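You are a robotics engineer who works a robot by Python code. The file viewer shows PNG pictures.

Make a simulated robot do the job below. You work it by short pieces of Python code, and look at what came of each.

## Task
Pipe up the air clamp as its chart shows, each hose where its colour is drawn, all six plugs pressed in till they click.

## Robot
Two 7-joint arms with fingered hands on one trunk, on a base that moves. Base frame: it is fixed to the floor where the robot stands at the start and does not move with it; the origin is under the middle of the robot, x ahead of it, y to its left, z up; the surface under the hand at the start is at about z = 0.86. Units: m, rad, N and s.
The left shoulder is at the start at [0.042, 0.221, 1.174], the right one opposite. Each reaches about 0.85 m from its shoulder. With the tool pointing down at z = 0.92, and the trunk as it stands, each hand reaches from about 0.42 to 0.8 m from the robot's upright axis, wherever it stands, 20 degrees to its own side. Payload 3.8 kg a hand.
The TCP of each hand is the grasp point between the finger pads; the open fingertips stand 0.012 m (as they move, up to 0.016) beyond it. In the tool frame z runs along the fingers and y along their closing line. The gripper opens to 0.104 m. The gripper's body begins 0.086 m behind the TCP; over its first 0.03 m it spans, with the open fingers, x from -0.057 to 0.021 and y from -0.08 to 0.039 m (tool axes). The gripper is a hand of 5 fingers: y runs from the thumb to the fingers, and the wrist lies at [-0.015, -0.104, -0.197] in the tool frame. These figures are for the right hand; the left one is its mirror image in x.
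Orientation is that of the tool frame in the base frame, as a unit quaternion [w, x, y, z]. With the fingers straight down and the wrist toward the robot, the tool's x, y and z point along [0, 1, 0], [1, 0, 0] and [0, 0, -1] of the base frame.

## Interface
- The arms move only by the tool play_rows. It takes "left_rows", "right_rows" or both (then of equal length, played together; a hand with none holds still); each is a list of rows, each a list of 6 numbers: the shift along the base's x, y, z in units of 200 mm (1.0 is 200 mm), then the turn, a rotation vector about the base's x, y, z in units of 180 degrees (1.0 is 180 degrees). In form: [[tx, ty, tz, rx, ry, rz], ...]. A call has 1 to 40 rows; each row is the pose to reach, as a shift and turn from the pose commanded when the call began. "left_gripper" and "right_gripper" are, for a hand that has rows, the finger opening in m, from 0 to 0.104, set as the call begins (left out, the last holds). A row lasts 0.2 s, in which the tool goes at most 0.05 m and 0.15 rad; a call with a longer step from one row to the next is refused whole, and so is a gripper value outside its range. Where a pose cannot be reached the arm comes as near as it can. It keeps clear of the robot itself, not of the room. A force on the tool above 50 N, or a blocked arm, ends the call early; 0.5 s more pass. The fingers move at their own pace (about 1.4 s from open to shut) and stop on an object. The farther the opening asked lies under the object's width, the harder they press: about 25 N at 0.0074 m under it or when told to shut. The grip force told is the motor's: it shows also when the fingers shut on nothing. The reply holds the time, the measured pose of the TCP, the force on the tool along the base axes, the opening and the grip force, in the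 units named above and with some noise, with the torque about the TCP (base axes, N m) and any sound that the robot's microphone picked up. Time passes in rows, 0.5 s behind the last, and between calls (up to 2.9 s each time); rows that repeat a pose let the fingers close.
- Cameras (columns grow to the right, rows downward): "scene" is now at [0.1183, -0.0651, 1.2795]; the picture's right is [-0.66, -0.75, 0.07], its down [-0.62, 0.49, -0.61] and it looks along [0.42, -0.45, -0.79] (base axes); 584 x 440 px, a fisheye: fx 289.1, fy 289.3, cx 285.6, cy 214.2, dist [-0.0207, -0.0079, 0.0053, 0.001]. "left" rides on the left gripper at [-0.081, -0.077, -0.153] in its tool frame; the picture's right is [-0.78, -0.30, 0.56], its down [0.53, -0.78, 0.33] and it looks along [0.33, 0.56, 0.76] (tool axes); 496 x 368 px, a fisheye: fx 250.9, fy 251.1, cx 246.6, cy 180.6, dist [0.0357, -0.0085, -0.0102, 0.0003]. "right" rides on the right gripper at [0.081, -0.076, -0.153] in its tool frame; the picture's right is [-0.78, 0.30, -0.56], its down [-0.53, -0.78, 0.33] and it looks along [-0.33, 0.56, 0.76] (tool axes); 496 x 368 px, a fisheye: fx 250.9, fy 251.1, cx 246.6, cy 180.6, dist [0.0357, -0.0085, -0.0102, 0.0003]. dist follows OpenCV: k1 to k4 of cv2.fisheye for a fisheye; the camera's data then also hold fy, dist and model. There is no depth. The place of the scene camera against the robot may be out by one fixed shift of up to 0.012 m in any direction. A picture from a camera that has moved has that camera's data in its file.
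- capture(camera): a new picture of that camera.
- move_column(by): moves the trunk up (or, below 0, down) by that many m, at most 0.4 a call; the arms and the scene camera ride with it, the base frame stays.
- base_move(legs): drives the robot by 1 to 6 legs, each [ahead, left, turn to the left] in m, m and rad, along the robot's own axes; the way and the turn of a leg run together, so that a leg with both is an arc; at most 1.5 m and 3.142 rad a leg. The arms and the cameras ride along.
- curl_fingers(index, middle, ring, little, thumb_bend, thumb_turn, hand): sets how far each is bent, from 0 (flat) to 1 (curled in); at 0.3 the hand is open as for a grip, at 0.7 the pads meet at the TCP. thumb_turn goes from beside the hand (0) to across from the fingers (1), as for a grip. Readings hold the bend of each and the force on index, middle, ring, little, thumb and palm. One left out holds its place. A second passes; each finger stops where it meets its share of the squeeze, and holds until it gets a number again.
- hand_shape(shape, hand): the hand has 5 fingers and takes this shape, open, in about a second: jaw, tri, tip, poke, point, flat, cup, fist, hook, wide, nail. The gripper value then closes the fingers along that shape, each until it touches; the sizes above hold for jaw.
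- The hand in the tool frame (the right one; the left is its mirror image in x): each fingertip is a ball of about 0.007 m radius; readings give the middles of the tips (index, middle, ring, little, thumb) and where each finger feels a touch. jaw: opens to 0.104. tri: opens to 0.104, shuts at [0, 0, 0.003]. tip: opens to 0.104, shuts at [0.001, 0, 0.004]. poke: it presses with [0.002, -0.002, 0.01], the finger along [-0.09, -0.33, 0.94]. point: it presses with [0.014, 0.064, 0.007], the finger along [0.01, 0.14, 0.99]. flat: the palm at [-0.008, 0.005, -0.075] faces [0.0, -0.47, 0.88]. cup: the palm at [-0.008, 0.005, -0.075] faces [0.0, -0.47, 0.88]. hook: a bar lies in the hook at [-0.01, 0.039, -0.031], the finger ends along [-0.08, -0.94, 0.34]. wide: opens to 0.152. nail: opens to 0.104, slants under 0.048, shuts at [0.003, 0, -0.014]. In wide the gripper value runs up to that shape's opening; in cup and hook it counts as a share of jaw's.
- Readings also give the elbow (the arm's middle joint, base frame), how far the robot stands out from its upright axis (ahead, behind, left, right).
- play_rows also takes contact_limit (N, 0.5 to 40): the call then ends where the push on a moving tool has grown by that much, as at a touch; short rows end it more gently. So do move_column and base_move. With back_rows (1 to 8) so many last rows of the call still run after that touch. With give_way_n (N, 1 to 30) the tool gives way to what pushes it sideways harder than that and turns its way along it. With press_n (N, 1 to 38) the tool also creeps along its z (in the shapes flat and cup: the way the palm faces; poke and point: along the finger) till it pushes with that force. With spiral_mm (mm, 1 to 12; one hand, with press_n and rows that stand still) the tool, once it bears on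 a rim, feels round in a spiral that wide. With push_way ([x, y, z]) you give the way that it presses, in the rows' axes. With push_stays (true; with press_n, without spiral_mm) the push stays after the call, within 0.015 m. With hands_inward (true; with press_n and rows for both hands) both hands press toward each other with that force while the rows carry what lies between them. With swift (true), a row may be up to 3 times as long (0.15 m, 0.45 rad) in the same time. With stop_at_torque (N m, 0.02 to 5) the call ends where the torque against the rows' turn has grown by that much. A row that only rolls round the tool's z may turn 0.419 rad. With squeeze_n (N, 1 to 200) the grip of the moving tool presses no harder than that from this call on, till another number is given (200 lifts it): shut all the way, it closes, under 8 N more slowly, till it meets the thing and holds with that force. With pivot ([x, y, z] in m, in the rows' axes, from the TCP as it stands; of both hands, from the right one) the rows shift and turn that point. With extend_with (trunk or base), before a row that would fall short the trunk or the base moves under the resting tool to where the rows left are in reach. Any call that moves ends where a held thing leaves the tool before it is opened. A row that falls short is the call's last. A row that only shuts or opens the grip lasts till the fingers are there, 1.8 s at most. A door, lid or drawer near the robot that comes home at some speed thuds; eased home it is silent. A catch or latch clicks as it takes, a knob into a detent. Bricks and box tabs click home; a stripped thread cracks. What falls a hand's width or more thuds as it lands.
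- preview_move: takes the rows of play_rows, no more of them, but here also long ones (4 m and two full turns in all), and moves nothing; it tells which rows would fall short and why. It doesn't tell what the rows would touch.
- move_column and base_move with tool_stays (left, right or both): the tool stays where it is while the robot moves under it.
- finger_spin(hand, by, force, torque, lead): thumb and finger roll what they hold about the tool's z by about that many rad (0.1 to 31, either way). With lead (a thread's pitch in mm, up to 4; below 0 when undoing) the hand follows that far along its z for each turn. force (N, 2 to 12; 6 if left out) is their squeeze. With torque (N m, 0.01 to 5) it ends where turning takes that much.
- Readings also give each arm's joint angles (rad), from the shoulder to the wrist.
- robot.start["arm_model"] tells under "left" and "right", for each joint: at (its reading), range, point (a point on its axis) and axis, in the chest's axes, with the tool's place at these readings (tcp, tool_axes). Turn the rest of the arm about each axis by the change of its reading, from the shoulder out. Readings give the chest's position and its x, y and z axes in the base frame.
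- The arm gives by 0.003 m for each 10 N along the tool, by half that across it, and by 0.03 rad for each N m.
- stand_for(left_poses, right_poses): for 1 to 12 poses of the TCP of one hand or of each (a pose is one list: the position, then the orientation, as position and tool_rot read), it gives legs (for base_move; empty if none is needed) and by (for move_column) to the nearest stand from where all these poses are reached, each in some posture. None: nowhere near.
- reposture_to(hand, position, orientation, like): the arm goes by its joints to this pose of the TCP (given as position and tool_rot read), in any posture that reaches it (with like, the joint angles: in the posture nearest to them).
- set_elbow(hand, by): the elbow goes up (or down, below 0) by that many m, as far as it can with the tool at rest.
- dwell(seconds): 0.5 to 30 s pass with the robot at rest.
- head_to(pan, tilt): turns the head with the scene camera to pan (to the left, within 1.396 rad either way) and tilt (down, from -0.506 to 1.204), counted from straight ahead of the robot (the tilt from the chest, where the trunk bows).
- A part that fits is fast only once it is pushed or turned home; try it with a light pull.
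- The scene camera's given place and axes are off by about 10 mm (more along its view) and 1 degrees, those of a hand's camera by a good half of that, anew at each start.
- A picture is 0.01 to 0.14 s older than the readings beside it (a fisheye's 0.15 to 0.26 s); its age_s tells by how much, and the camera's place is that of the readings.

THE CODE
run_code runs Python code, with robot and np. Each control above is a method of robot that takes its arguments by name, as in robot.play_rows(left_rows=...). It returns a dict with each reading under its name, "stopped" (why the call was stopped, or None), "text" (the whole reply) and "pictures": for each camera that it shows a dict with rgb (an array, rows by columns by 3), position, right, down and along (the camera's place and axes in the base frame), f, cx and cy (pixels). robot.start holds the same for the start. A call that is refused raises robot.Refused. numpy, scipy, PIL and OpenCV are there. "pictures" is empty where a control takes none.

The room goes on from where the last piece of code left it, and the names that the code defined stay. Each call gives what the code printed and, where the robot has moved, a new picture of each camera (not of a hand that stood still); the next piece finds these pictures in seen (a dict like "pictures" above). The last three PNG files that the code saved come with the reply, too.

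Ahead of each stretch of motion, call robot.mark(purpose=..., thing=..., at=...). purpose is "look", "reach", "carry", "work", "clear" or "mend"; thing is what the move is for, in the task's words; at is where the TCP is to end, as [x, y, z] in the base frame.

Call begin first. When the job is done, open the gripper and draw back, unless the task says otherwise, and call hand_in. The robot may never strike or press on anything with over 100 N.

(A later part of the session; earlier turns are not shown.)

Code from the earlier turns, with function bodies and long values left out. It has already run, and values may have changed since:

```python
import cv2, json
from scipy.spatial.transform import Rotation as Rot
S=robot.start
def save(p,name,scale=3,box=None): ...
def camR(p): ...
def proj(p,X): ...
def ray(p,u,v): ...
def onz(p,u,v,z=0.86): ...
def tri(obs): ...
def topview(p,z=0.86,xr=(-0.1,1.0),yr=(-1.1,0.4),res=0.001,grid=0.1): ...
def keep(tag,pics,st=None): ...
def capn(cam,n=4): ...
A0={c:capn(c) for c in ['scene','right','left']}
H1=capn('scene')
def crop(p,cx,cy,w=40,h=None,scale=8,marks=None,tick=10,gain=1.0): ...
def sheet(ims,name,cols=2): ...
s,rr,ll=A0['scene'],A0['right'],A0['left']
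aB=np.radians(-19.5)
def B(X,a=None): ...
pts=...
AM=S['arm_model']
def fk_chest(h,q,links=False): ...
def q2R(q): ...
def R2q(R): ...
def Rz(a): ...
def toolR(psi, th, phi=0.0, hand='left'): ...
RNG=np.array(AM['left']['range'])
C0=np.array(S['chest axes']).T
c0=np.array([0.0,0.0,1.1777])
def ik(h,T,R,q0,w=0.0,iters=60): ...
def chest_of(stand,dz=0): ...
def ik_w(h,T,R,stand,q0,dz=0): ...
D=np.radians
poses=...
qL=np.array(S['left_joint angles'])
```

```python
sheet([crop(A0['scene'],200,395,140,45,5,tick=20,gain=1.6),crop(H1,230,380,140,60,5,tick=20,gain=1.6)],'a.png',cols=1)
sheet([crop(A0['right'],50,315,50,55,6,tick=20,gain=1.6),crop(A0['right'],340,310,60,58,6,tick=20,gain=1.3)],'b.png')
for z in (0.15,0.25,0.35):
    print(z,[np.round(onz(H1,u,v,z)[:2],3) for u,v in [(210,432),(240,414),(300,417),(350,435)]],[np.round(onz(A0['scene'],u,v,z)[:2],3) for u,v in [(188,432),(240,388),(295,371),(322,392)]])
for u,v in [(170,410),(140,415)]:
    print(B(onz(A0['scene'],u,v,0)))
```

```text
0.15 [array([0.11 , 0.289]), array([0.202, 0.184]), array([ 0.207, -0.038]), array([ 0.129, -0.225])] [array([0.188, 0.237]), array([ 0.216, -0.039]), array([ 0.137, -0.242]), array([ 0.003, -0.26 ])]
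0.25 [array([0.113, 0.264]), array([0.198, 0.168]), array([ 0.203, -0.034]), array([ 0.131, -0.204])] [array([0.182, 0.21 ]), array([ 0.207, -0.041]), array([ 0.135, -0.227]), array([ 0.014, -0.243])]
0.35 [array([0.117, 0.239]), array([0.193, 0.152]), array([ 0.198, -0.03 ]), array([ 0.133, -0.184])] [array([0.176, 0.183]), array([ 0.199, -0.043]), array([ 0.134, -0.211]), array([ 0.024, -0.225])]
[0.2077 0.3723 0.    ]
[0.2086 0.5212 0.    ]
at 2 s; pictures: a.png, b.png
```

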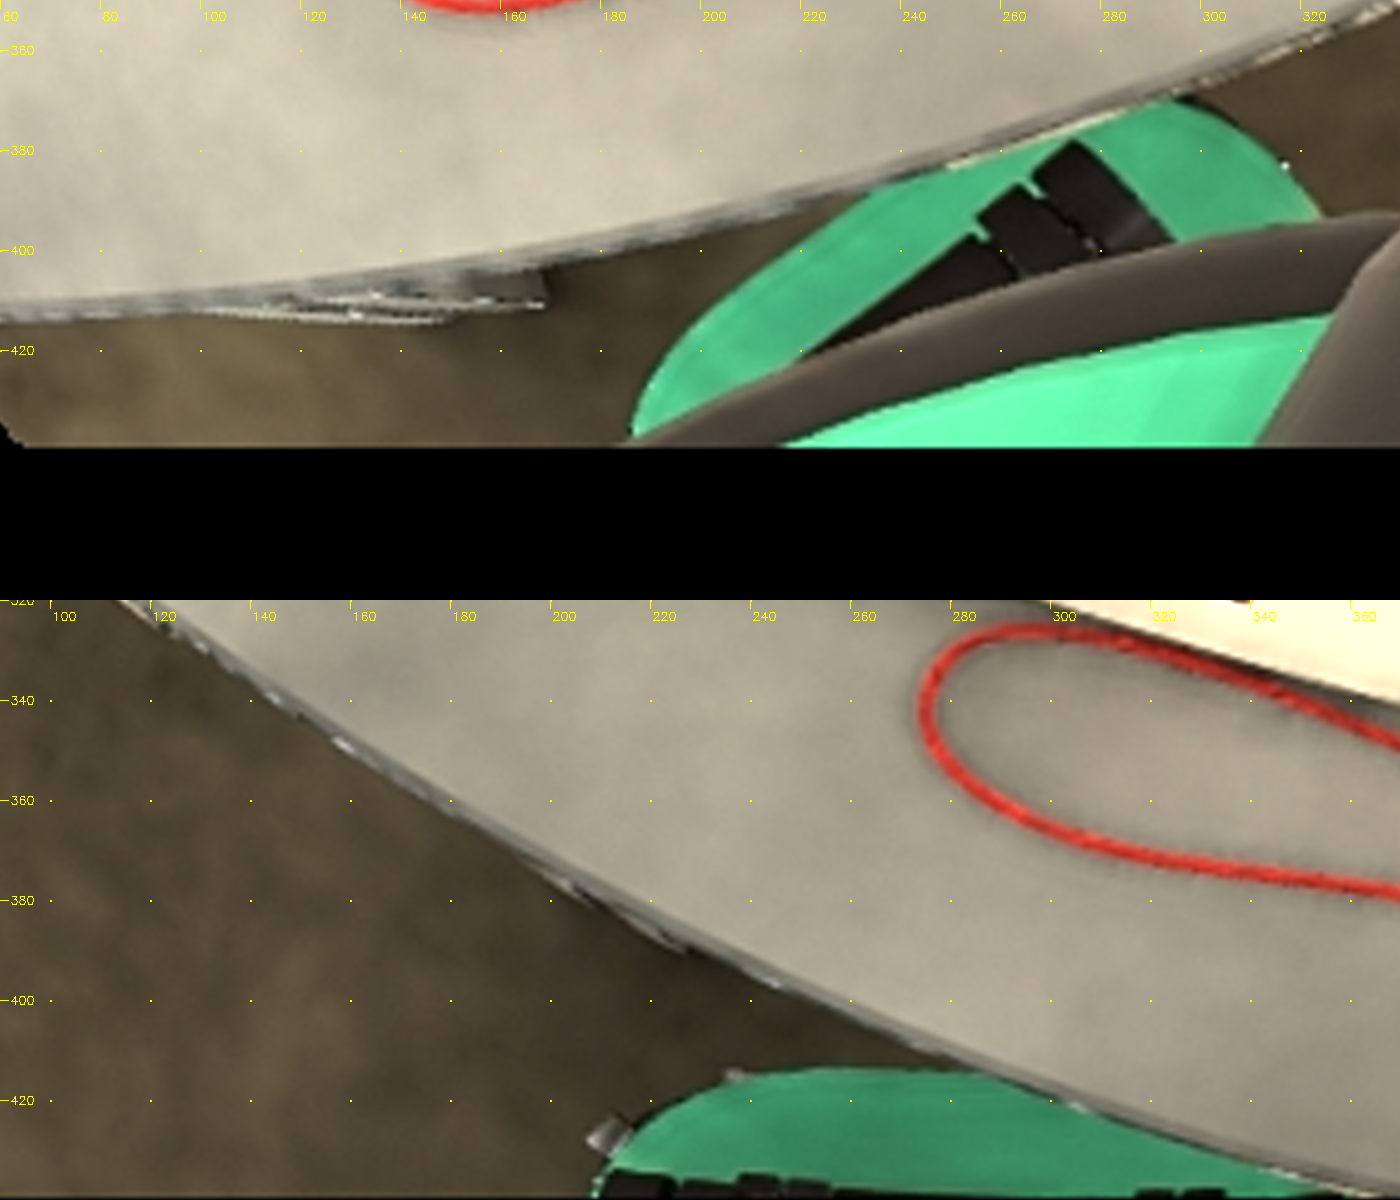

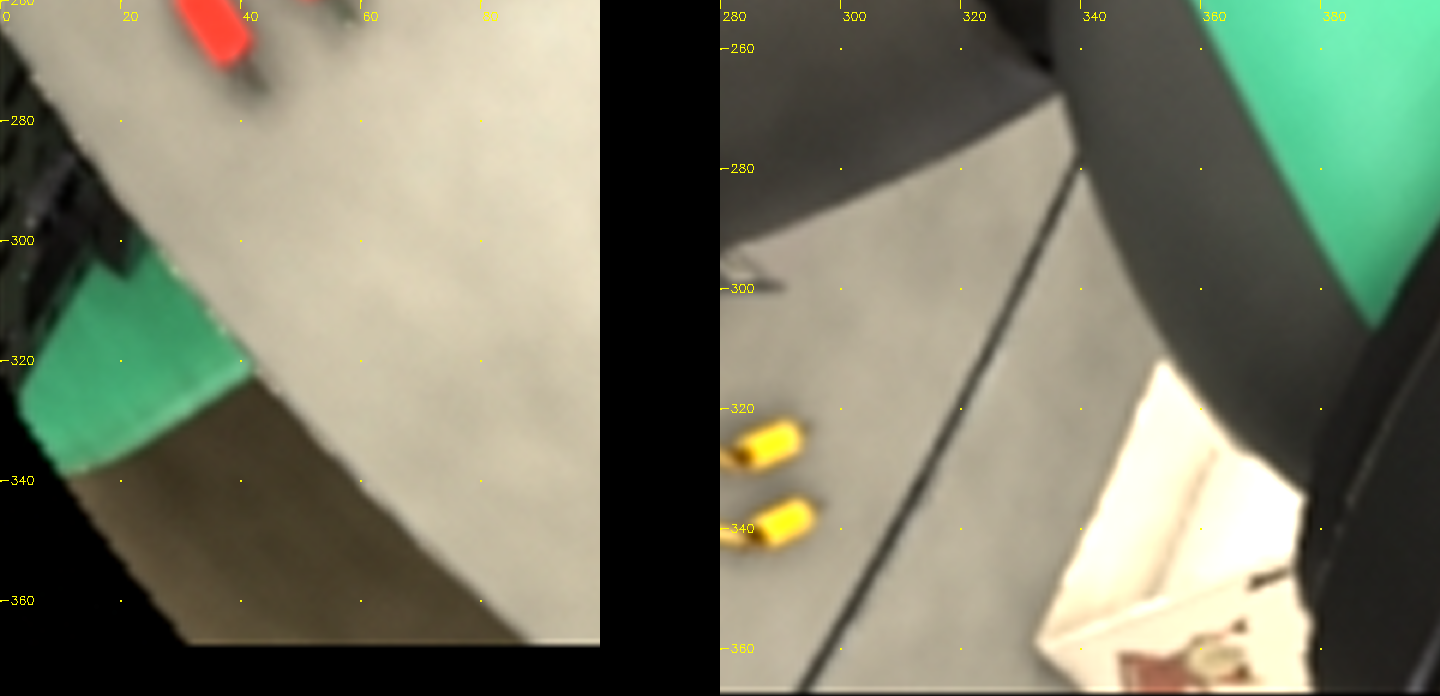

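```python
def seg(a,b,ra,rb,n):
    return [list(np.array(a)+(np.array(b)-np.array(a))*t)+[ra+(rb-ra)*t] for t in np.linspace(0,1,n)]
HS=np.array(seg((0,-0.048,-0.11),(0,-0.038,-0.05),0.02,0.014,4)+seg((0,-0.038,-0.05),(0,-0.017,0.003),0.014,0.008,4)
 +seg((0.012,0.025,-0.075),(0.01,0.033,-0.04),0.012,0.01,3)+seg((0.01,0.033,-0.04),(0.006,0.017,0.003),0.01,0.007,3)
 +seg((-0.047,0.02,-0.08),(-0.046,0.01,-0.035),0.011,0.01,3)
 +[[-0.018,-0.025,-0.105,0.038],[-0.018,0.0,-0.09,0.034],[-0.015,-0.06,-0.14,0.042],[-0.015,-0.082,-0.168,0.042],[-0.015,-0.104,-0.197,0.045],[0.081,-0.076,-0.153,0.025]])
def spheres(h,T,R,P=None):
    H=HS.copy()
    if h=='left': H[:,0]*=-1
    out=np.c_[H[:,:3]@R.T+T,H[:,3]]
    if P is not None:
        out=np.vstack([out,seg(P[5],P[4],0.035,0.04,8),seg(P[4],P[3],0.05,0.06,3),seg(P[3],P[1],0.06,0.065,6)])
    return out
def dbox(X,lo,hi):
    c=(np.array(lo)+hi)/2;h=(np.array(hi)-lo)/2;q=np.abs(X-c)-h
    return np.linalg.norm(np.maximum(q,0),axis=1)+np.minimum(q.max(1),0)
def dseg2(X,a,b):
    a=np.array(a);b=np.array(b);t=np.clip((X-a)@(b-a)/((b-a)@(b-a)),0,1);return np.linalg.norm(X-a-t[:,None]*(b-a),axis=1)
def dtri2(X,V):
    d=np.min([dseg2(X,V[i],V[(i+1)%3]) for i in range(3)],0)
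    s=np.array([(V[(i+1)%3][0]-V[i][0])*(X[:,1]-V[i][1])-(V[(i+1)%3][1]-V[i][1])*(X[:,0]-V[i][0]) for i in range(3)])
    return np.where((s>0).all(0)|(s<0).all(0),0,d)
ENV=dict(cb=(0.33,0.86),ct=(0.487,1.11),cv=(-0.07,0.36),gus=[0.015,0.275],gt=[(0.33,0.86),(0.523,0.86),(0.44,1.035)],
  boxes=dict(reg=([0.587,0.12,0.86],[0.64,0.18,0.98]),gauge=([0.572,0.13,0.93],[0.59,0.17,0.972]),knob=([0.595,0.132,0.98],[0.63,0.168,1.012]),
   valve=([0.578,-0.196,0.86],[0.63,-0.041,0.96]),cyl=([0.565,-0.57,0.86],[0.63,-0.33,0.93])))
def clear(Sp,names=False):
    X=Sp[:,:3];r=Sp[:,3];uz=X[:,[0,2]];o={}
    dv=np.maximum(np.maximum(ENV['cv'][0]-X[:,1],X[:,1]-ENV['cv'][1]),0)
    o['chart']=np.hypot(dseg2(uz,ENV['cb'],ENV['ct']),dv)-r
    for g in ENV['gus']: o['gus%.2f'%g]=np.hypot(dtri2(uz,ENV['gt']),X[:,1]-g)-r
    for k,(lo,hi) in ENV['boxes'].items(): o[k]=dbox(X,lo,hi)-r
    o['table']=dbox(X,[0.17,-2,0.8],[0.9,1,0.86])-r
    return {k:(round(float(v.min()),3),int(v.argmin())) for k,v in o.items()} if names else o
for th in (0,8,15):
  for ph in (0,15,25,35,45):
    R=toolR(0,D(th),D(ph))
    a=clear(spheres('left',np.array([0.55,0.15,0.9]),R),True);b=clear(spheres('left',np.array([0.568,0.15,0.9]),R),True)
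    print(th,ph,'pre: chart',a['chart'],'gus',a['gus0.01'],'| in: reg',b['reg'],'gauge',b['gauge'],'valve',b['valve'],'table',b['table'],'knob',b['knob'])
```

```text
0 0 pre: chart (0.005, 21) gus (0.071, 20) | in: reg (-0.005, 8) gauge (-0.006, 8) valve (0.113, 20) table (0.029, 7) knob (0.005, 8)
0 15 pre: chart (0.02, 21) gus (0.047, 19) | in: reg (-0.005, 8) gauge (-0.018, 9) valve (0.067, 20) table (0.025, 7) knob (0.003, 8)
0 25 pre: chart (0.036, 21) gus (0.033, 19) | in: reg (-0.005, 8) gauge (-0.018, 9) valve (0.035, 21) table (0.022, 7) knob (0.003, 8)
0 35 pre: chart (0.053, 21) gus (0.021, 19) | in: reg (-0.005, 8) gauge (-0.018, 9) valve (0.004, 21) table (0.02, 7) knob (0.004, 8)
0 45 pre: chart (0.072, 21) gus (0.011, 19) | in: reg (-0.003, 8) gauge (-0.016, 10) valve (-0.019, 21) table (0.018, 7) knob (0.013, 8)
8 0 pre: chart (-0.018, 21) gus (0.049, 21) | in: reg (0.005, 10) gauge (-0.005, 8) valve (0.116, 19) table (0.029, 7) knob (0.015, 8)
8 15 pre: chart (-0.001, 21) gus (0.025, 20) | in: reg (0.005, 10) gauge (-0.01, 9) valve (0.073, 20) table (0.025, 7) knob (0.014, 8)
8 25 pre: chart (0.015, 21) gus (0.015, 20) | in: reg (0.005, 10) gauge (-0.01, 10) valve (0.044, 21) table (0.022, 7) knob (0.014, 8)
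8 35 pre: chart (0.032, 21) gus (0.002, 19) | in: reg (0.005, 10) gauge (-0.01, 10) valve (0.02, 21) table (0.02, 7) knob (0.014, 8)
8 45 pre: chart (0.051, 21) gus (-0.008, 19) | in: reg (0.005, 10) gauge (-0.01, 10) valve (-0.003, 22) table (0.018, 7) knob (0.019, 9)
15 0 pre: chart (-0.035, 21) gus (0.03, 21) | in: reg (0.005, 13) gauge (0.001, 9) valve (0.119, 19) table (0.029, 7) knob (0.024, 8)
15 15 pre: chart (-0.017, 21) gus (0.005, 21) | in: reg (0.005, 13) gauge (-0.005, 10) valve (0.08, 20) table (0.025, 7) knob (0.023, 8)
15 25 pre: chart (-0.002, 21) gus (-0.006, 20) | in: reg (0.005, 13) gauge (-0.007, 12) valve (0.054, 22) table (0.022, 7) knob (0.023, 8)
15 35 pre: chart (0.015, 21) gus (-0.013, 19) | in: reg (0.005, 13) gauge (-0.007, 12) valve (0.022, 22) table (0.02, 7) knob (0.023, 8)
15 45 pre: chart (0.034, 21) gus (-0.025, 19) | in: reg (0.005, 13) gauge (-0.007, 12) valve (-0.006, 22) table (0.018, 7) knob (0.025, 9)
at 2 s; pictures: none, as the robot has not moved
```

```python
for stand,dz in [((-0.03,-0.65,0),0),((-0.03,-0.65,0),0.08),((-0.03,-0.65,D(-12)),0.08),((-0.03,-0.75,D(-5)),0.08)]:
    print('stand',stand,dz)
    for k,(T,R) in poses.items():
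        q,e,P=ik_w('left',T,R,stand,[1.1,0.4,-1.1,1.5,0.4,-1.6,1.8],dz)
        cl=clear(spheres('left',np.array(T),R,P),True)
        print('  %4s'%k,'ok ' if e<1e-3 else 'NO ',round(e,3),np.round(q,2),'elbow',np.round(P[3],2),'chart',cl['chart'])
def W(Xb,a=None):
    a=aB if a is None else a
    return Rz(a)@np.array(Xb,float)
def WR(Rb): return Rz(aB)@Rb
print(robot.stand_for(left_poses=[list(W(poses[k][0]))+R2q(WR(poses[k][1])) for k in ['y1','y2','b1','b2','CL','REL','B','P']]))
```

```text
stand (-0.03, -0.65, 0) 0
    y1 ok  0.0 [ 1.13  0.14 -1.22  1.42  0.29 -1.67  1.89] elbow [ 0.26 -0.41  1.03] chart (0.313, 33)
    y2 ok  0.0 [ 1.12  0.08 -1.25  1.43  0.27 -1.73  1.94] elbow [ 0.26 -0.43  1.02] chart (0.331, 33)
    b1 NO  0.03 [ 1.43  0.01 -1.3   0.33  0.85 -0.81  1.02] elbow [ 0.29 -0.45  1.11] chart (0.345, 31)
    b2 ok  0.0 [ 1.34  0.11 -1.09  0.62  0.61 -0.95  1.1 ] elbow [ 0.29 -0.42  1.09] chart (0.321, 32)
    r1 ok  0.0 [-0.03  2.29 -1.02  1.96  0.94  0.53  1.16] elbow [ 0.05 -0.19  1.34] chart (0.05, 16)
    r2 ok  0.0 [ 0.26  2.26 -1.25  2.01  0.69  0.49  1.25] elbow [-0.   -0.19  1.34] chart (0.082, 16)
    CL ok  0.0 [ 1.4   0.29 -1.43  1.36  0.74 -2.    2.59] elbow [ 0.29 -0.37  1.1 ] chart (0.284, 33)
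   REL ok  0.0 [ 1.09  0.59 -1.02  1.58  0.41 -2.01  2.26] elbow [ 0.23 -0.29  1.04] chart (0.223, 33)
     B ok  0.0 [ 1.01  0.96 -0.84  1.4   0.49 -1.6   1.91] elbow [ 0.17 -0.2   1.07] chart (0.098, 18)
     P ok  0.0 [ 1.03  1.01 -0.81  1.16  0.53 -1.41  1.72] elbow [ 0.16 -0.19  1.08] chart (0.039, 19)
   OUT NO  0.034 [ 1.41  0.7  -0.71  0.04 -0.04 -0.67  1.42] elbow [ 0.24 -0.26  1.13] chart (-0.032, 24)
stand (-0.03, -0.65, 0) 0.08
    y1 ok  0.0 [ 1.03  0.12 -1.28  1.28  0.21 -1.51  1.94] elbow [ 0.25 -0.42  1.08] chart (0.34, 33)
    y2 ok  0.0 [ 1.02  0.06 -1.31  1.29  0.19 -1.56  1.99] elbow [ 0.24 -0.44  1.08] chart (0.356, 33)
    b1 NO  0.057 [ 1.32  0.02 -1.52  0.33  0.92 -0.68  1.15] elbow [ 0.28 -0.45  1.15] chart (0.346, 31)
    b2 NO  0.008 [ 1.32 -0.01 -1.37  0.3   0.83 -0.69  1.1 ] elbow [ 0.28 -0.46  1.16] chart (0.356, 31)
    r1 ok  0.0 [ 0.3   1.94 -1.21  1.83  0.53  0.32  1.32] elbow [ 0.   -0.15  1.33] chart (0.05, 16)
    r2 ok  0.0 [ 0.72  1.99 -1.6   1.88  0.25  0.33  1.47] elbow [-0.04 -0.15  1.33] chart (0.082, 16)
    CL ok  0.0 [ 1.02  0.17 -1.09  1.24  0.22 -1.96  2.39] elbow [ 0.25 -0.4   1.08] chart (0.324, 33)
   REL ok  0.0 [ 0.95  0.54 -1.01  1.47  0.29 -1.86  2.28] elbow [ 0.22 -0.3   1.09] chart (0.256, 32)
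     B ok  0.0 [ 0.92  0.9  -0.89  1.29  0.44 -1.45  1.98] elbow [ 0.17 -0.21  1.13] chart (0.098, 18)
     P ok  0.0 [ 0.96  0.93 -0.87  1.03  0.5  -1.24  1.8 ] elbow [ 0.17 -0.21  1.14] chart (0.039, 19)
   OUT NO  0.055 [ 1.27  0.67 -0.83  0.03  0.02 -0.6   1.58] elbow [ 0.24 -0.26  1.17] chart (-0.03, 23)
stand (-0.03, -0.65, np.float64(-0.20943951023931956)) 0.08
    y1 ok  0.0 [ 0.96  0.39 -1.2   1.51  0.22 -1.6   2.03] elbow [ 0.28 -0.4   1.08] chart (0.306, 33)
    y2 ok  0.0 [ 0.96  0.32 -1.23  1.52  0.2  -1.66  2.08] elbow [ 0.28 -0.42  1.07] chart (0.324, 33)
    b1 ok  0.0 [ 1.27  0.21 -1.05  0.33  0.65 -0.71  1.03] elbow [ 0.33 -0.46  1.15] chart (0.351, 31)
    b2 ok  0.0 [ 1.13  0.46 -1.09  0.89  0.54 -0.91  1.3 ] elbow [ 0.31 -0.39  1.12] chart (0.292, 33)
    r1 ok  0.0 [ 1.24  2.19 -2.04  1.85 -0.2   0.36  1.82] elbow [-0.03 -0.17  1.3 ] chart (0.05, 16)
    r2 ok  0.0 [ 1.36  2.33 -2.13  1.88 -0.39  0.42  1.89] elbow [-0.07 -0.18  1.3 ] chart (0.082, 16)
    CL ok  0.0 [ 1.1   0.54 -1.25  1.5   0.55 -1.99  2.65] elbow [ 0.3  -0.37  1.11] chart (0.276, 33)
   REL ok  0.0 [ 0.79  0.84 -0.88  1.69  0.4  -1.9   2.4 ] elbow [ 0.24 -0.27  1.1 ] chart (0.228, 33)
     B ok  0.0 [ 0.66  1.28 -0.8   1.49  0.63 -1.39  2.16] elbow [ 0.18 -0.19  1.17] chart (0.098, 18)
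     P ok  0.0 [ 0.64  1.32 -0.78  1.25  0.71 -1.18  1.97] elbow [ 0.18 -0.18  1.18] chart (0.039, 19)
   OUT NO  0.036 [ 1.12  0.9  -0.52  0.03 -0.04 -0.55  1.52] elbow [ 0.27 -0.26  1.17] chart (-0.033, 24)
stand (-0.03, -0.75, np.float64(-0.08726646259971647)) 0.08
    y1 ok  0.0 [ 0.93  0.53 -1.19  1.61  0.25 -1.49  1.93] elbow [ 0.24 -0.43  1.08] chart (0.346, 33)
    y2 ok  0.0 [ 0.93  0.48 -1.22  1.65  0.22 -1.57  1.98] elbow [ 0.24 -0.44  1.07] chart (0.357, 33)
    b1 NO  0.024 [ 1.35  0.32 -1.61  0.43  1.21 -0.6   0.97] elbow [ 0.3  -0.49  1.16] chart (0.372, 31)
    b2 ok  0.0 [ 1.17  0.42 -1.08  0.71  0.69 -0.78  1.02] elbow [ 0.29 -0.46  1.13] chart (0.354, 31)
    r1 ok  0.0 [ 0.45  1.88 -1.47  1.43  0.42  0.64  1.45] elbow [ 0.04 -0.25  1.31] chart (0.05, 16)
    r2 ok  0.0 [ 0.82  1.94 -1.8   1.47  0.26  0.65  1.48] elbow [-0.   -0.25  1.31] chart (0.082, 16)
    CL ok  0.0 [ 0.91  0.56 -0.99  1.53  0.3  -1.94  2.36] elbow [ 0.24 -0.42  1.08] chart (0.338, 33)
   REL ok  0.0 [ 0.83  0.89 -0.9   1.59  0.41 -1.73  2.24] elbow [ 0.19 -0.33  1.11] chart (0.292, 31)
     B ok  0.0 [ 0.84  1.09 -0.82  1.12  0.57 -1.23  1.85] elbow [ 0.17 -0.3   1.15] chart (0.098, 18)
     P ok  0.0 [ 1.01  0.98 -0.81  0.63  0.6  -0.99  1.52] elbow [ 0.2  -0.32  1.16] chart (0.039, 19)
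   OUT NO  0.122 [ 1.05  0.96 -0.73  0.33  0.19 -0.64  1.42] elbow [ 0.21 -0.32  1.16] chart (-0.001, 21)
{'stopped': None, 'text': 'legs: [[-0.15, -0.375, 0.0], [0.0, 0.0, -1.047]]\nby: -0.1', 'legs': [[-0.15, -0.375, 0.0], [0.0, 0.0, -1.047]], 'by': -0.1, 'pictures': {}}
at 2 s; pictures: scene
```

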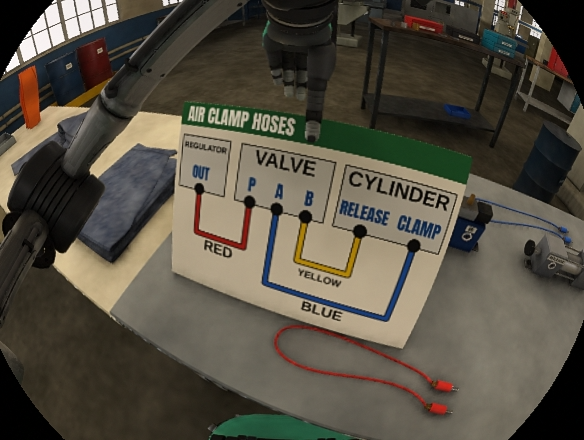

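```python
ST={}
def upd(r,show=('left',)):
    ST.update({k:v for k,v in r.items() if k not in('pictures','text')})
    out=['t=%.1f stopped=%s'%(r.get('clock',-1),r.get('stopped'))]
    for h in show:
        if h+'_position' in r:
            out.append('%s pos %s bench %s F %s Fb %s T %s open %.4f grip %.1f ff %s\n   q %s elbow_b %s'%(h,np.round(r[h+'_position'],4),np.round(B(r[h+'_position']),4),r[h+'_contact_force'],np.round(B(r[h+'_contact_force']),1),r[h+'_torque'],r[h+'_opening'],r[h+'_grasp_force'],r[h+'_finger forces'],r[h+'_joint angles'],np.round(B(r[h+'_elbow']),3)))
    known=set(S.keys())
    ex={k:v for k,v in r.items() if k not in known}
    if ex: out.append(str(ex))
    print('\n'.join(out));return r
def leg_to(cur,tgt):
    # cur,tgt: (x,y,heading) base frame -> arc leg
    d=(Rz(-cur[2])@np.array([tgt[0]-cur[0],tgt[1]-cur[1],0]))[:2];t=tgt[2]-cur[2]
    if abs(t)>1e-4:
        V=np.array([[np.sin(t),-(1-np.cos(t))],[1-np.cos(t),np.sin(t)]])/t;d=np.linalg.solve(V,d)
    return [float(d[0]),float(d[1]),float(t)]
def standW(u,v,h): 
    p=W([u,v,0]);return (p[0],p[1],aB+h)
s0=tuple(S['robot x, y, heading']);s1=standW(-0.10,-0.22,D(-10));s2=standW(-0.10,-0.66,D(-10))
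legs=[leg_to(s0,s1),leg_to(s1,s2)];print(legs,s2)
robot.mark(purpose='reach',thing='yellow hose',at=list(W([0.39,-0.77,1.216])))
r=upd(robot.move_column(by=0.08),('left','right'))
print(r['chest position'],r['chest axes'],r['stands out'])
if r['stopped'] is None and r['left_position'][2]>1.19:
    r=upd(robot.base_move(legs=legs),('left','right'))
    print(r['text'])
```

```text
[[-0.12268286611979418, -0.2139777247399699, -0.5128721293383272], [0.07640519817344936, -0.4333154113253717, 0.0]] (np.float64(-0.31457667620350666), np.float64(-0.5887626981974607), np.float64(-0.5148721293383272))
t=3.1 stopped=None
left pos [ 0.4954 -0.0205  1.2153] bench [0.4738 0.146  1.2153] F [-0.3, -0.6, 0.4] Fb [-0.1 -0.7  0.4] T [0.01, 0.02, -0.02] open 0.1036 grip 0.1 ff [0.0, 0.0, 0.0, 0.0, 0.0, 0.1]
   q [1.37, 0.124, -0.836, 1.665, 0.628, -2.009, 0.962] elbow_b [0.216 0.327 1.207]
right pos [ 0.3012 -0.415   1.3149] bench [ 0.4225 -0.2907  1.3149] F [-0.8, 0.0, 0.3] Fb [-0.8 -0.3  0.3] T [0.01, -0.03, 0.03] open 0.1036 grip 0.0 ff [0.0, 0.1, 0.0, 0.1, 0.1, 0.1]
   q [0.271, 1.386, 0.824, 2.053, 1.604, -2.005, 0.379] elbow_b [ 0.217 -0.466  1.233]
[-0.0172, 0.0003, 1.2583] [[0.999, 0.0, -0.0443], [0.0, 1.0, 0.0002], [0.0443, -0.0002, 0.999]] [0.573, 0.323, 0.303, 0.578]
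t=8.2 stopped=None
left pos [ 0.1016 -0.8525  1.2171] bench [ 0.3803 -0.7697  1.2171] F [0.4, 0.6, -0.8] Fb [ 0.2  0.7 -0.8] T [-0.02, -0.01, 0.01] open 0.1036 grip 0.0 ff [0.0, 0.1, 0.0, 0.0, 0.1, 0.0]
   q [1.374, 0.124, -0.834, 1.663, 0.628, -2.011, 0.962] elbow_b [ 0.244 -0.484  1.207]
right pos [-0.2658 -1.0925  1.3169] bench [ 0.1141 -1.1186  1.3169] F [-0.2, 0.7, -0.1] Fb [-0.4  0.6 -0.1] T [-0.02, -0.03, -0.02] open 0.1036 grip 0.1 ff [0.0, 0.0, 0.1, 0.0, 0.0, 0.1]
   q [0.271, 1.388, 0.827, 2.051, 1.607, -2.005, 0.38] elbow_b [-0.15  -1.171  1.23 ]
clock: 8.2
left_position: [0.1016, -0.8525, 1.2171]
left_tool_rot: [-0.002, 0.867, 0.499, -0.001]
left_contact_force: [0.4, 0.6, -0.8]
left_torque: [-0.02, -0.01, 0.01]
left_opening: 0.1036
left_grasp_force: 0.0
left_shape: jaw
left_bend: [0.3, 0.3, 0.3, 0.3, 0.3, 0.97]
left_finger forces: [0.0, 0.1, 0.0, 0.0, 0.1, 0.0]
left_fingertips: [[-0.0055, 0.0576, 0.002], [0.0109, 0.0591, 0.0041], [0.0282, 0.0596, 0.0], [0.043, 0.0575, -0.019], [0.0001, -0.0588, 0.0021]]
left_joint angles: [1.374, 0.124, -0.834, 1.663, 0.628, -2.011, 0.962]
left_elbow: [0.0679, -0.5378, 1.2068]
right_position: [-0.2658, -1.0925, 1.3169]
right_tool_rot: [-0.001, 0.866, 0.5, -0.001]
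right_contact_force: [-0.2, 0.7, -0.1]
right_torque: [-0.02, -0.03, -0.02]
right_opening: 0.1036
right_grasp_force: 0.1
right_shape: jaw
right_bend: [0.3, 0.3, 0.3, 0.3, 0.3, 0.97]
right_finger forces: [0.0, 0.0, 0.1, 0.0, 0.0, 0.1]
right_fingertips: [[0.0058, 0.0583, 0.003], [-0.0107, 0.0588, 0.004], [-0.0275, 0.0585, 0.0002], [-0.0425, 0.0565, -0.0189], [-0.0005, -0.0586, 0.002]]
right_joint angles: [0.271, 1.388, 0.827, 2.051, 1.607, -2.005, 0.38]
right_elbow: [-0.532, -1.0536, 1.2304]
trunk travel left (down, up): [-0.33, 0.127]
robot x, y, heading: [-0.3154, -0.5858, -0.525]
stands out: [0.573, 0.374, 0.361, 0.576]
chest position: [-0.3322, -0.5766, 1.2572]
chest axes: [[0.8645, -0.5007, -0.044], [0.5012, 0.8654, -0.0014], [0.0388, -0.0208, 0.999]]
head pan, tilt: [0.052, 0.702]
at 8 s; pictures: scene, right, left
```

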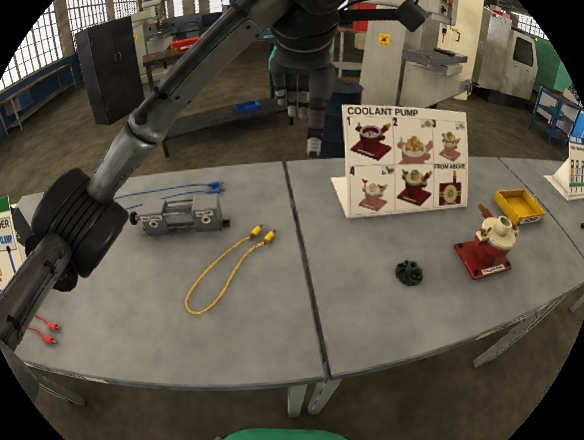

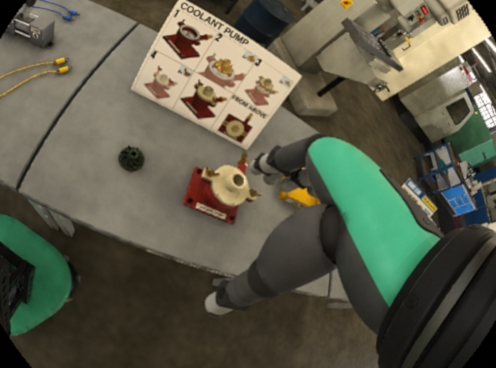

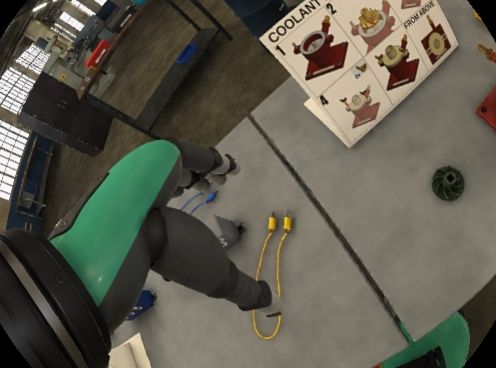

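```python
A0['scene']['st']=A0['right']['st']=A0['left']['st']={k:v for k,v in S.items() if k not in('pictures','text','arm_model')}
H1['st']=A0['scene']['st']
def capn(cam,n=4):
    ims=[];pos=[]
    for i in range(n):
        r=robot.capture(camera=cam);p=r['pictures'][cam];ims.append(np.asarray(p['rgb'],float));pos.append(p['position'])
    q=dict(p);q['rgb']=np.clip(np.mean(ims,0),0,255).astype(np.uint8);q['st']=dict(ST);q['cam']=cam
    return q
A1={c:capn(c,6) for c in ['scene','right','left']}
for c in A1: print(c,A1[c]['position'],A1[c]['along'])
save(A1['scene'],'s.png',2.6);save(A1['right'],'r.png',3);save(A1['left'],'l.png',3)
```

```text
scene [-0.2075 -0.6414  1.3789] [ 0.6546 -0.3343 -0.678 ]
right [-0.2911 -0.984   1.4695] [ 0.3115 -0.5665 -0.763 ]
left [-0.0037 -0.8843  1.3678] [ 0.6483  0.0114 -0.7613]
at 8 s; pictures: s.png, r.png, l.png
```

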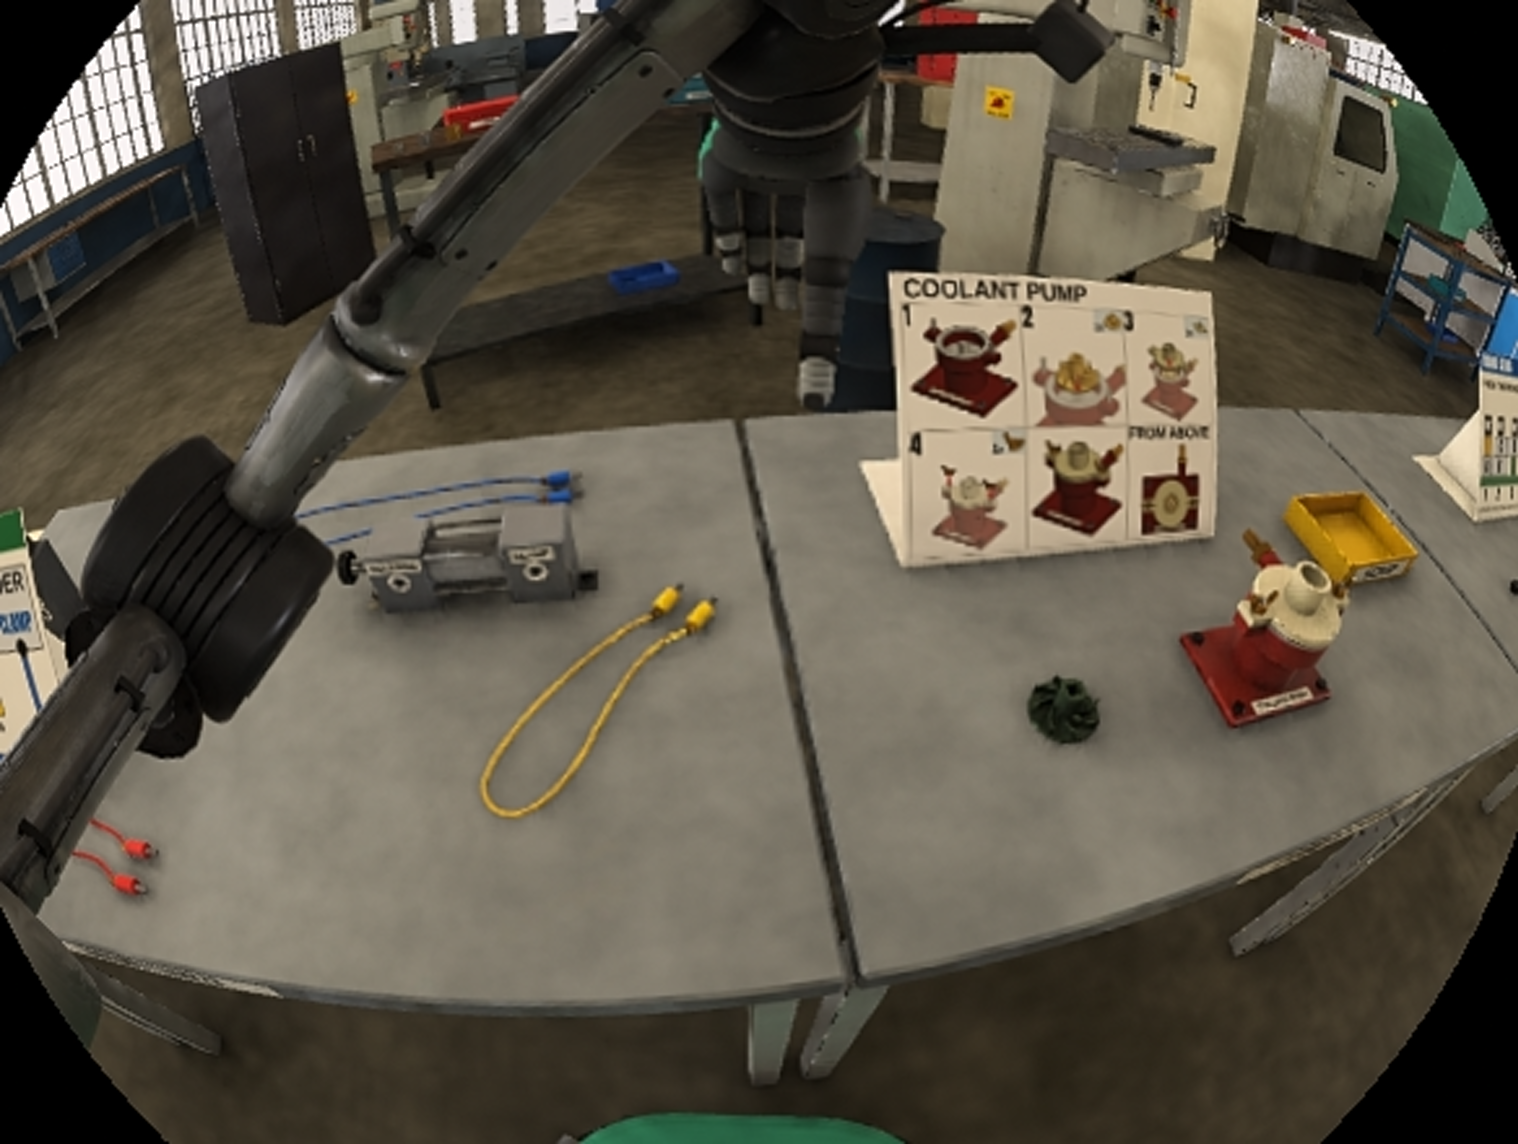

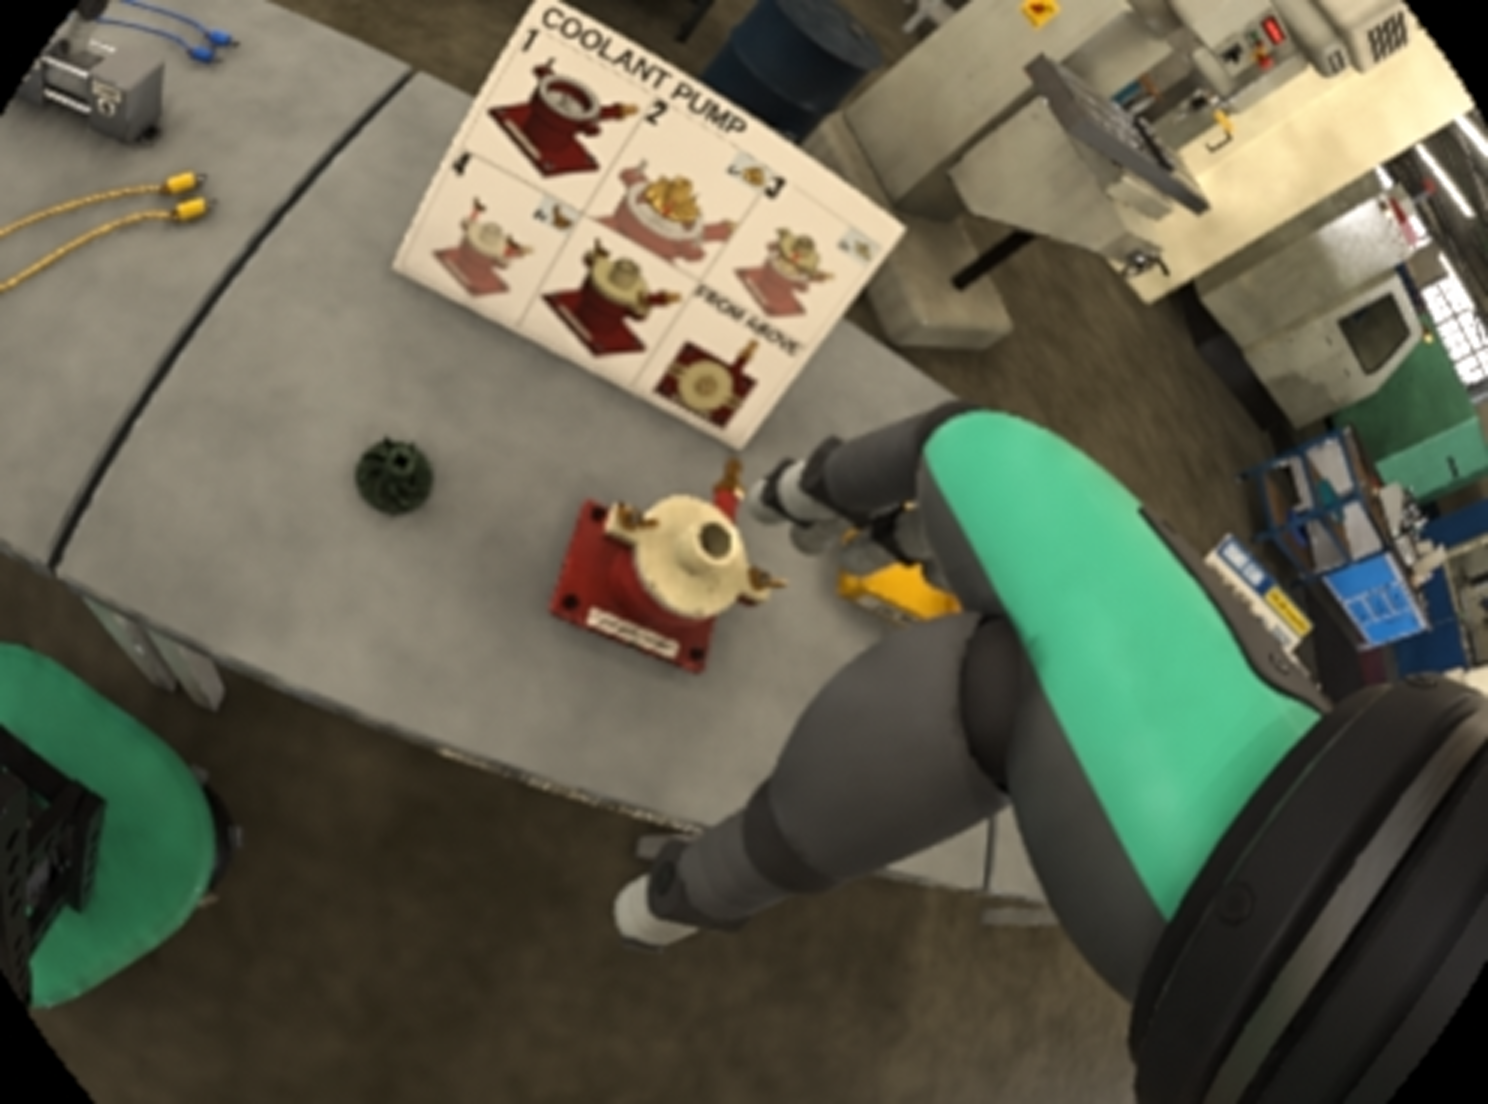

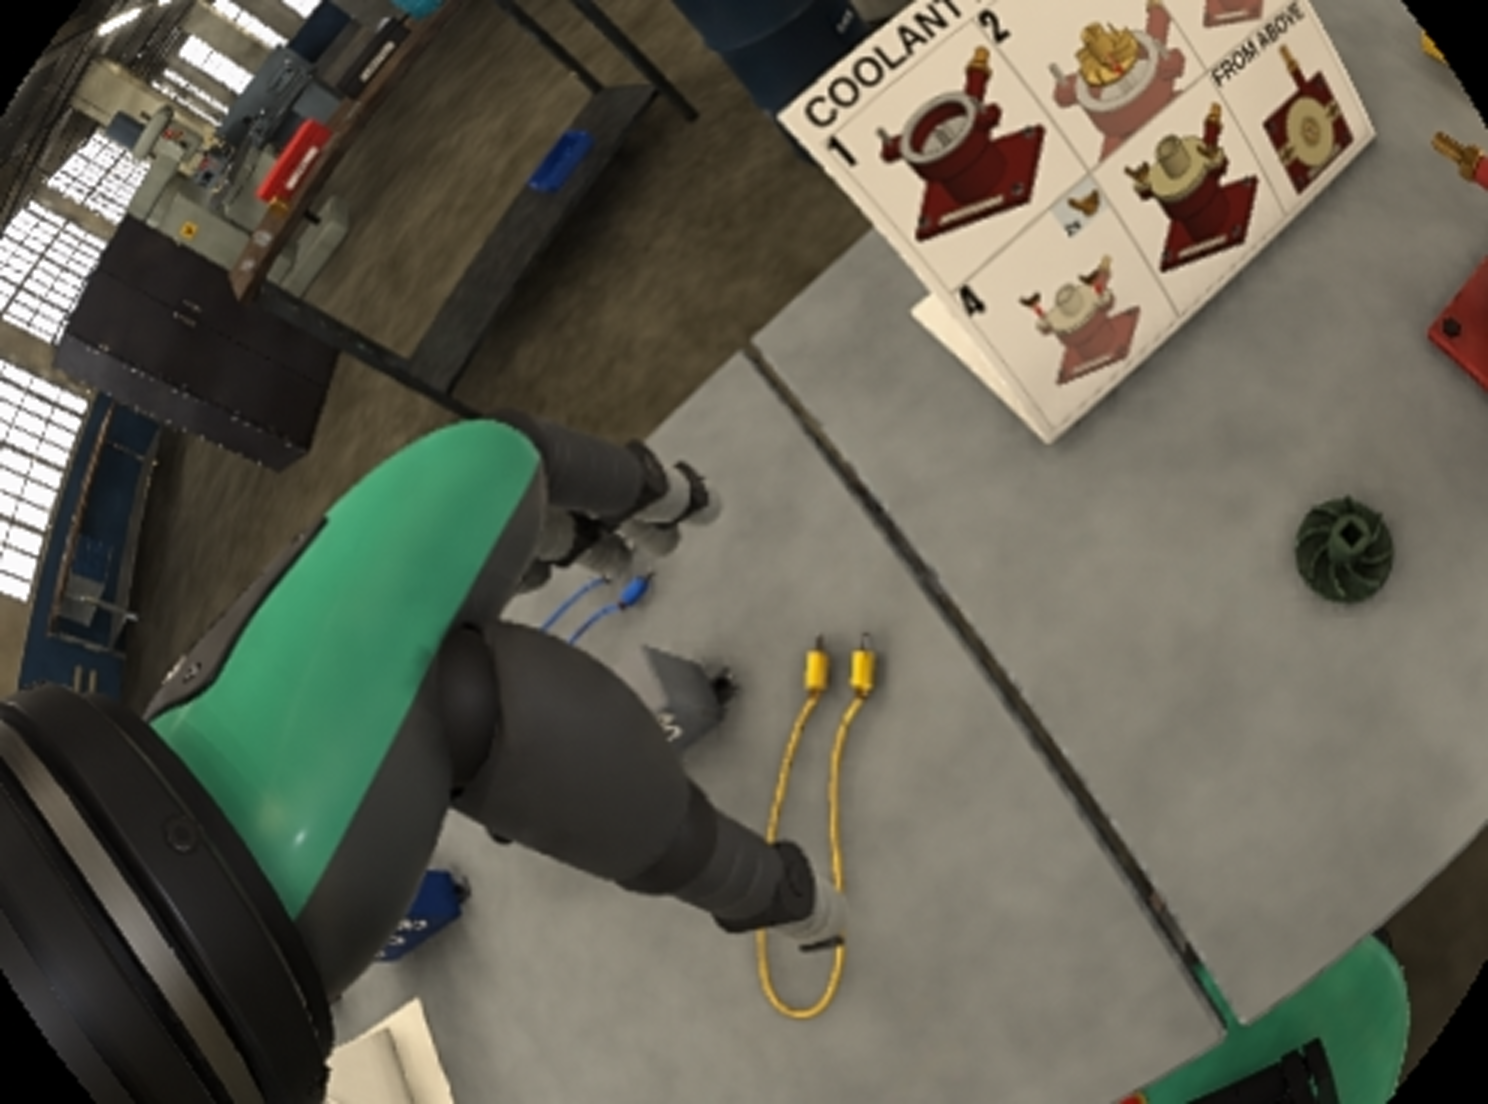

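```python
s1_,r1_,l1_=A1['scene'],A1['right'],A1['left']
def cen(p,u,v,col,w=9):
    im=np.asarray(p['rgb']).astype(float);u0,v0=int(round(u)),int(round(v))
    pa=im[v0-w:v0+w+1,u0-w:u0+w+1];R,G,Bc=pa[...,0],pa[...,1],pa[...,2]
    m={'y':np.minimum(R,G*1.25)-Bc,'r':R-np.maximum(G,Bc),'b':Bc-R}[col]
    m=cv2.resize(m,None,fx=8,fy=8,interpolation=cv2.INTER_CUBIC)
    bg=np.median(m);pk=np.percentile(m,99.5);k=(m>bg+0.55*(pk-bg)).astype(np.uint8)
    k=cv2.morphologyEx(k,cv2.MORPH_OPEN,cv2.getStructuringElement(cv2.MORPH_ELLIPSE,(25,25)))
    n,l,st,c=cv2.connectedComponentsWithStats(k)
    i=1+np.argmin(np.linalg.norm(c[1:]-(np.array([u-u0,v-v0])+w+0.5)*8,axis=1))
    return (c[i]+0.5)/8-0.5+[u0-w,v0-w]
sheet([crop(s1_,180,215,55,25,7),crop(r1_,35,25,45,25,7),crop(s1_,262,235,20,15,12),crop(l1_,280,223,20,15,12),crop(r1_,62,65,20,15,12),crop(l1_,220,215,30,30,7)],'a.png')
cs=[(s1_,342,104.5),(s1_,466,113),(s1_,347,218),(s1_,467,207),(r1_,131,89),(r1_,302,76),(r1_,247,150),(l1_,259.5,39),(l1_,350,147),(l1_,458.5,45),(s1_,331,178),(l1_,304,104),
(s1_,411,266),(r1_,134,153),(l1_,450,177),(s1_,461,245),(r1_,199,171),(l1_,483,109),(s1_,476,273),(r1_,190,200),(s1_,384,40),(r1_,346,4),(s1_,324,377),(r1_,17,189),(l1_,408,343)]
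sheet([crop(p,u,v,10,10,15,tick=5) for p,u,v in cs],'b.png',5)
```

```text
at 8 s; pictures: a.png, b.png
```

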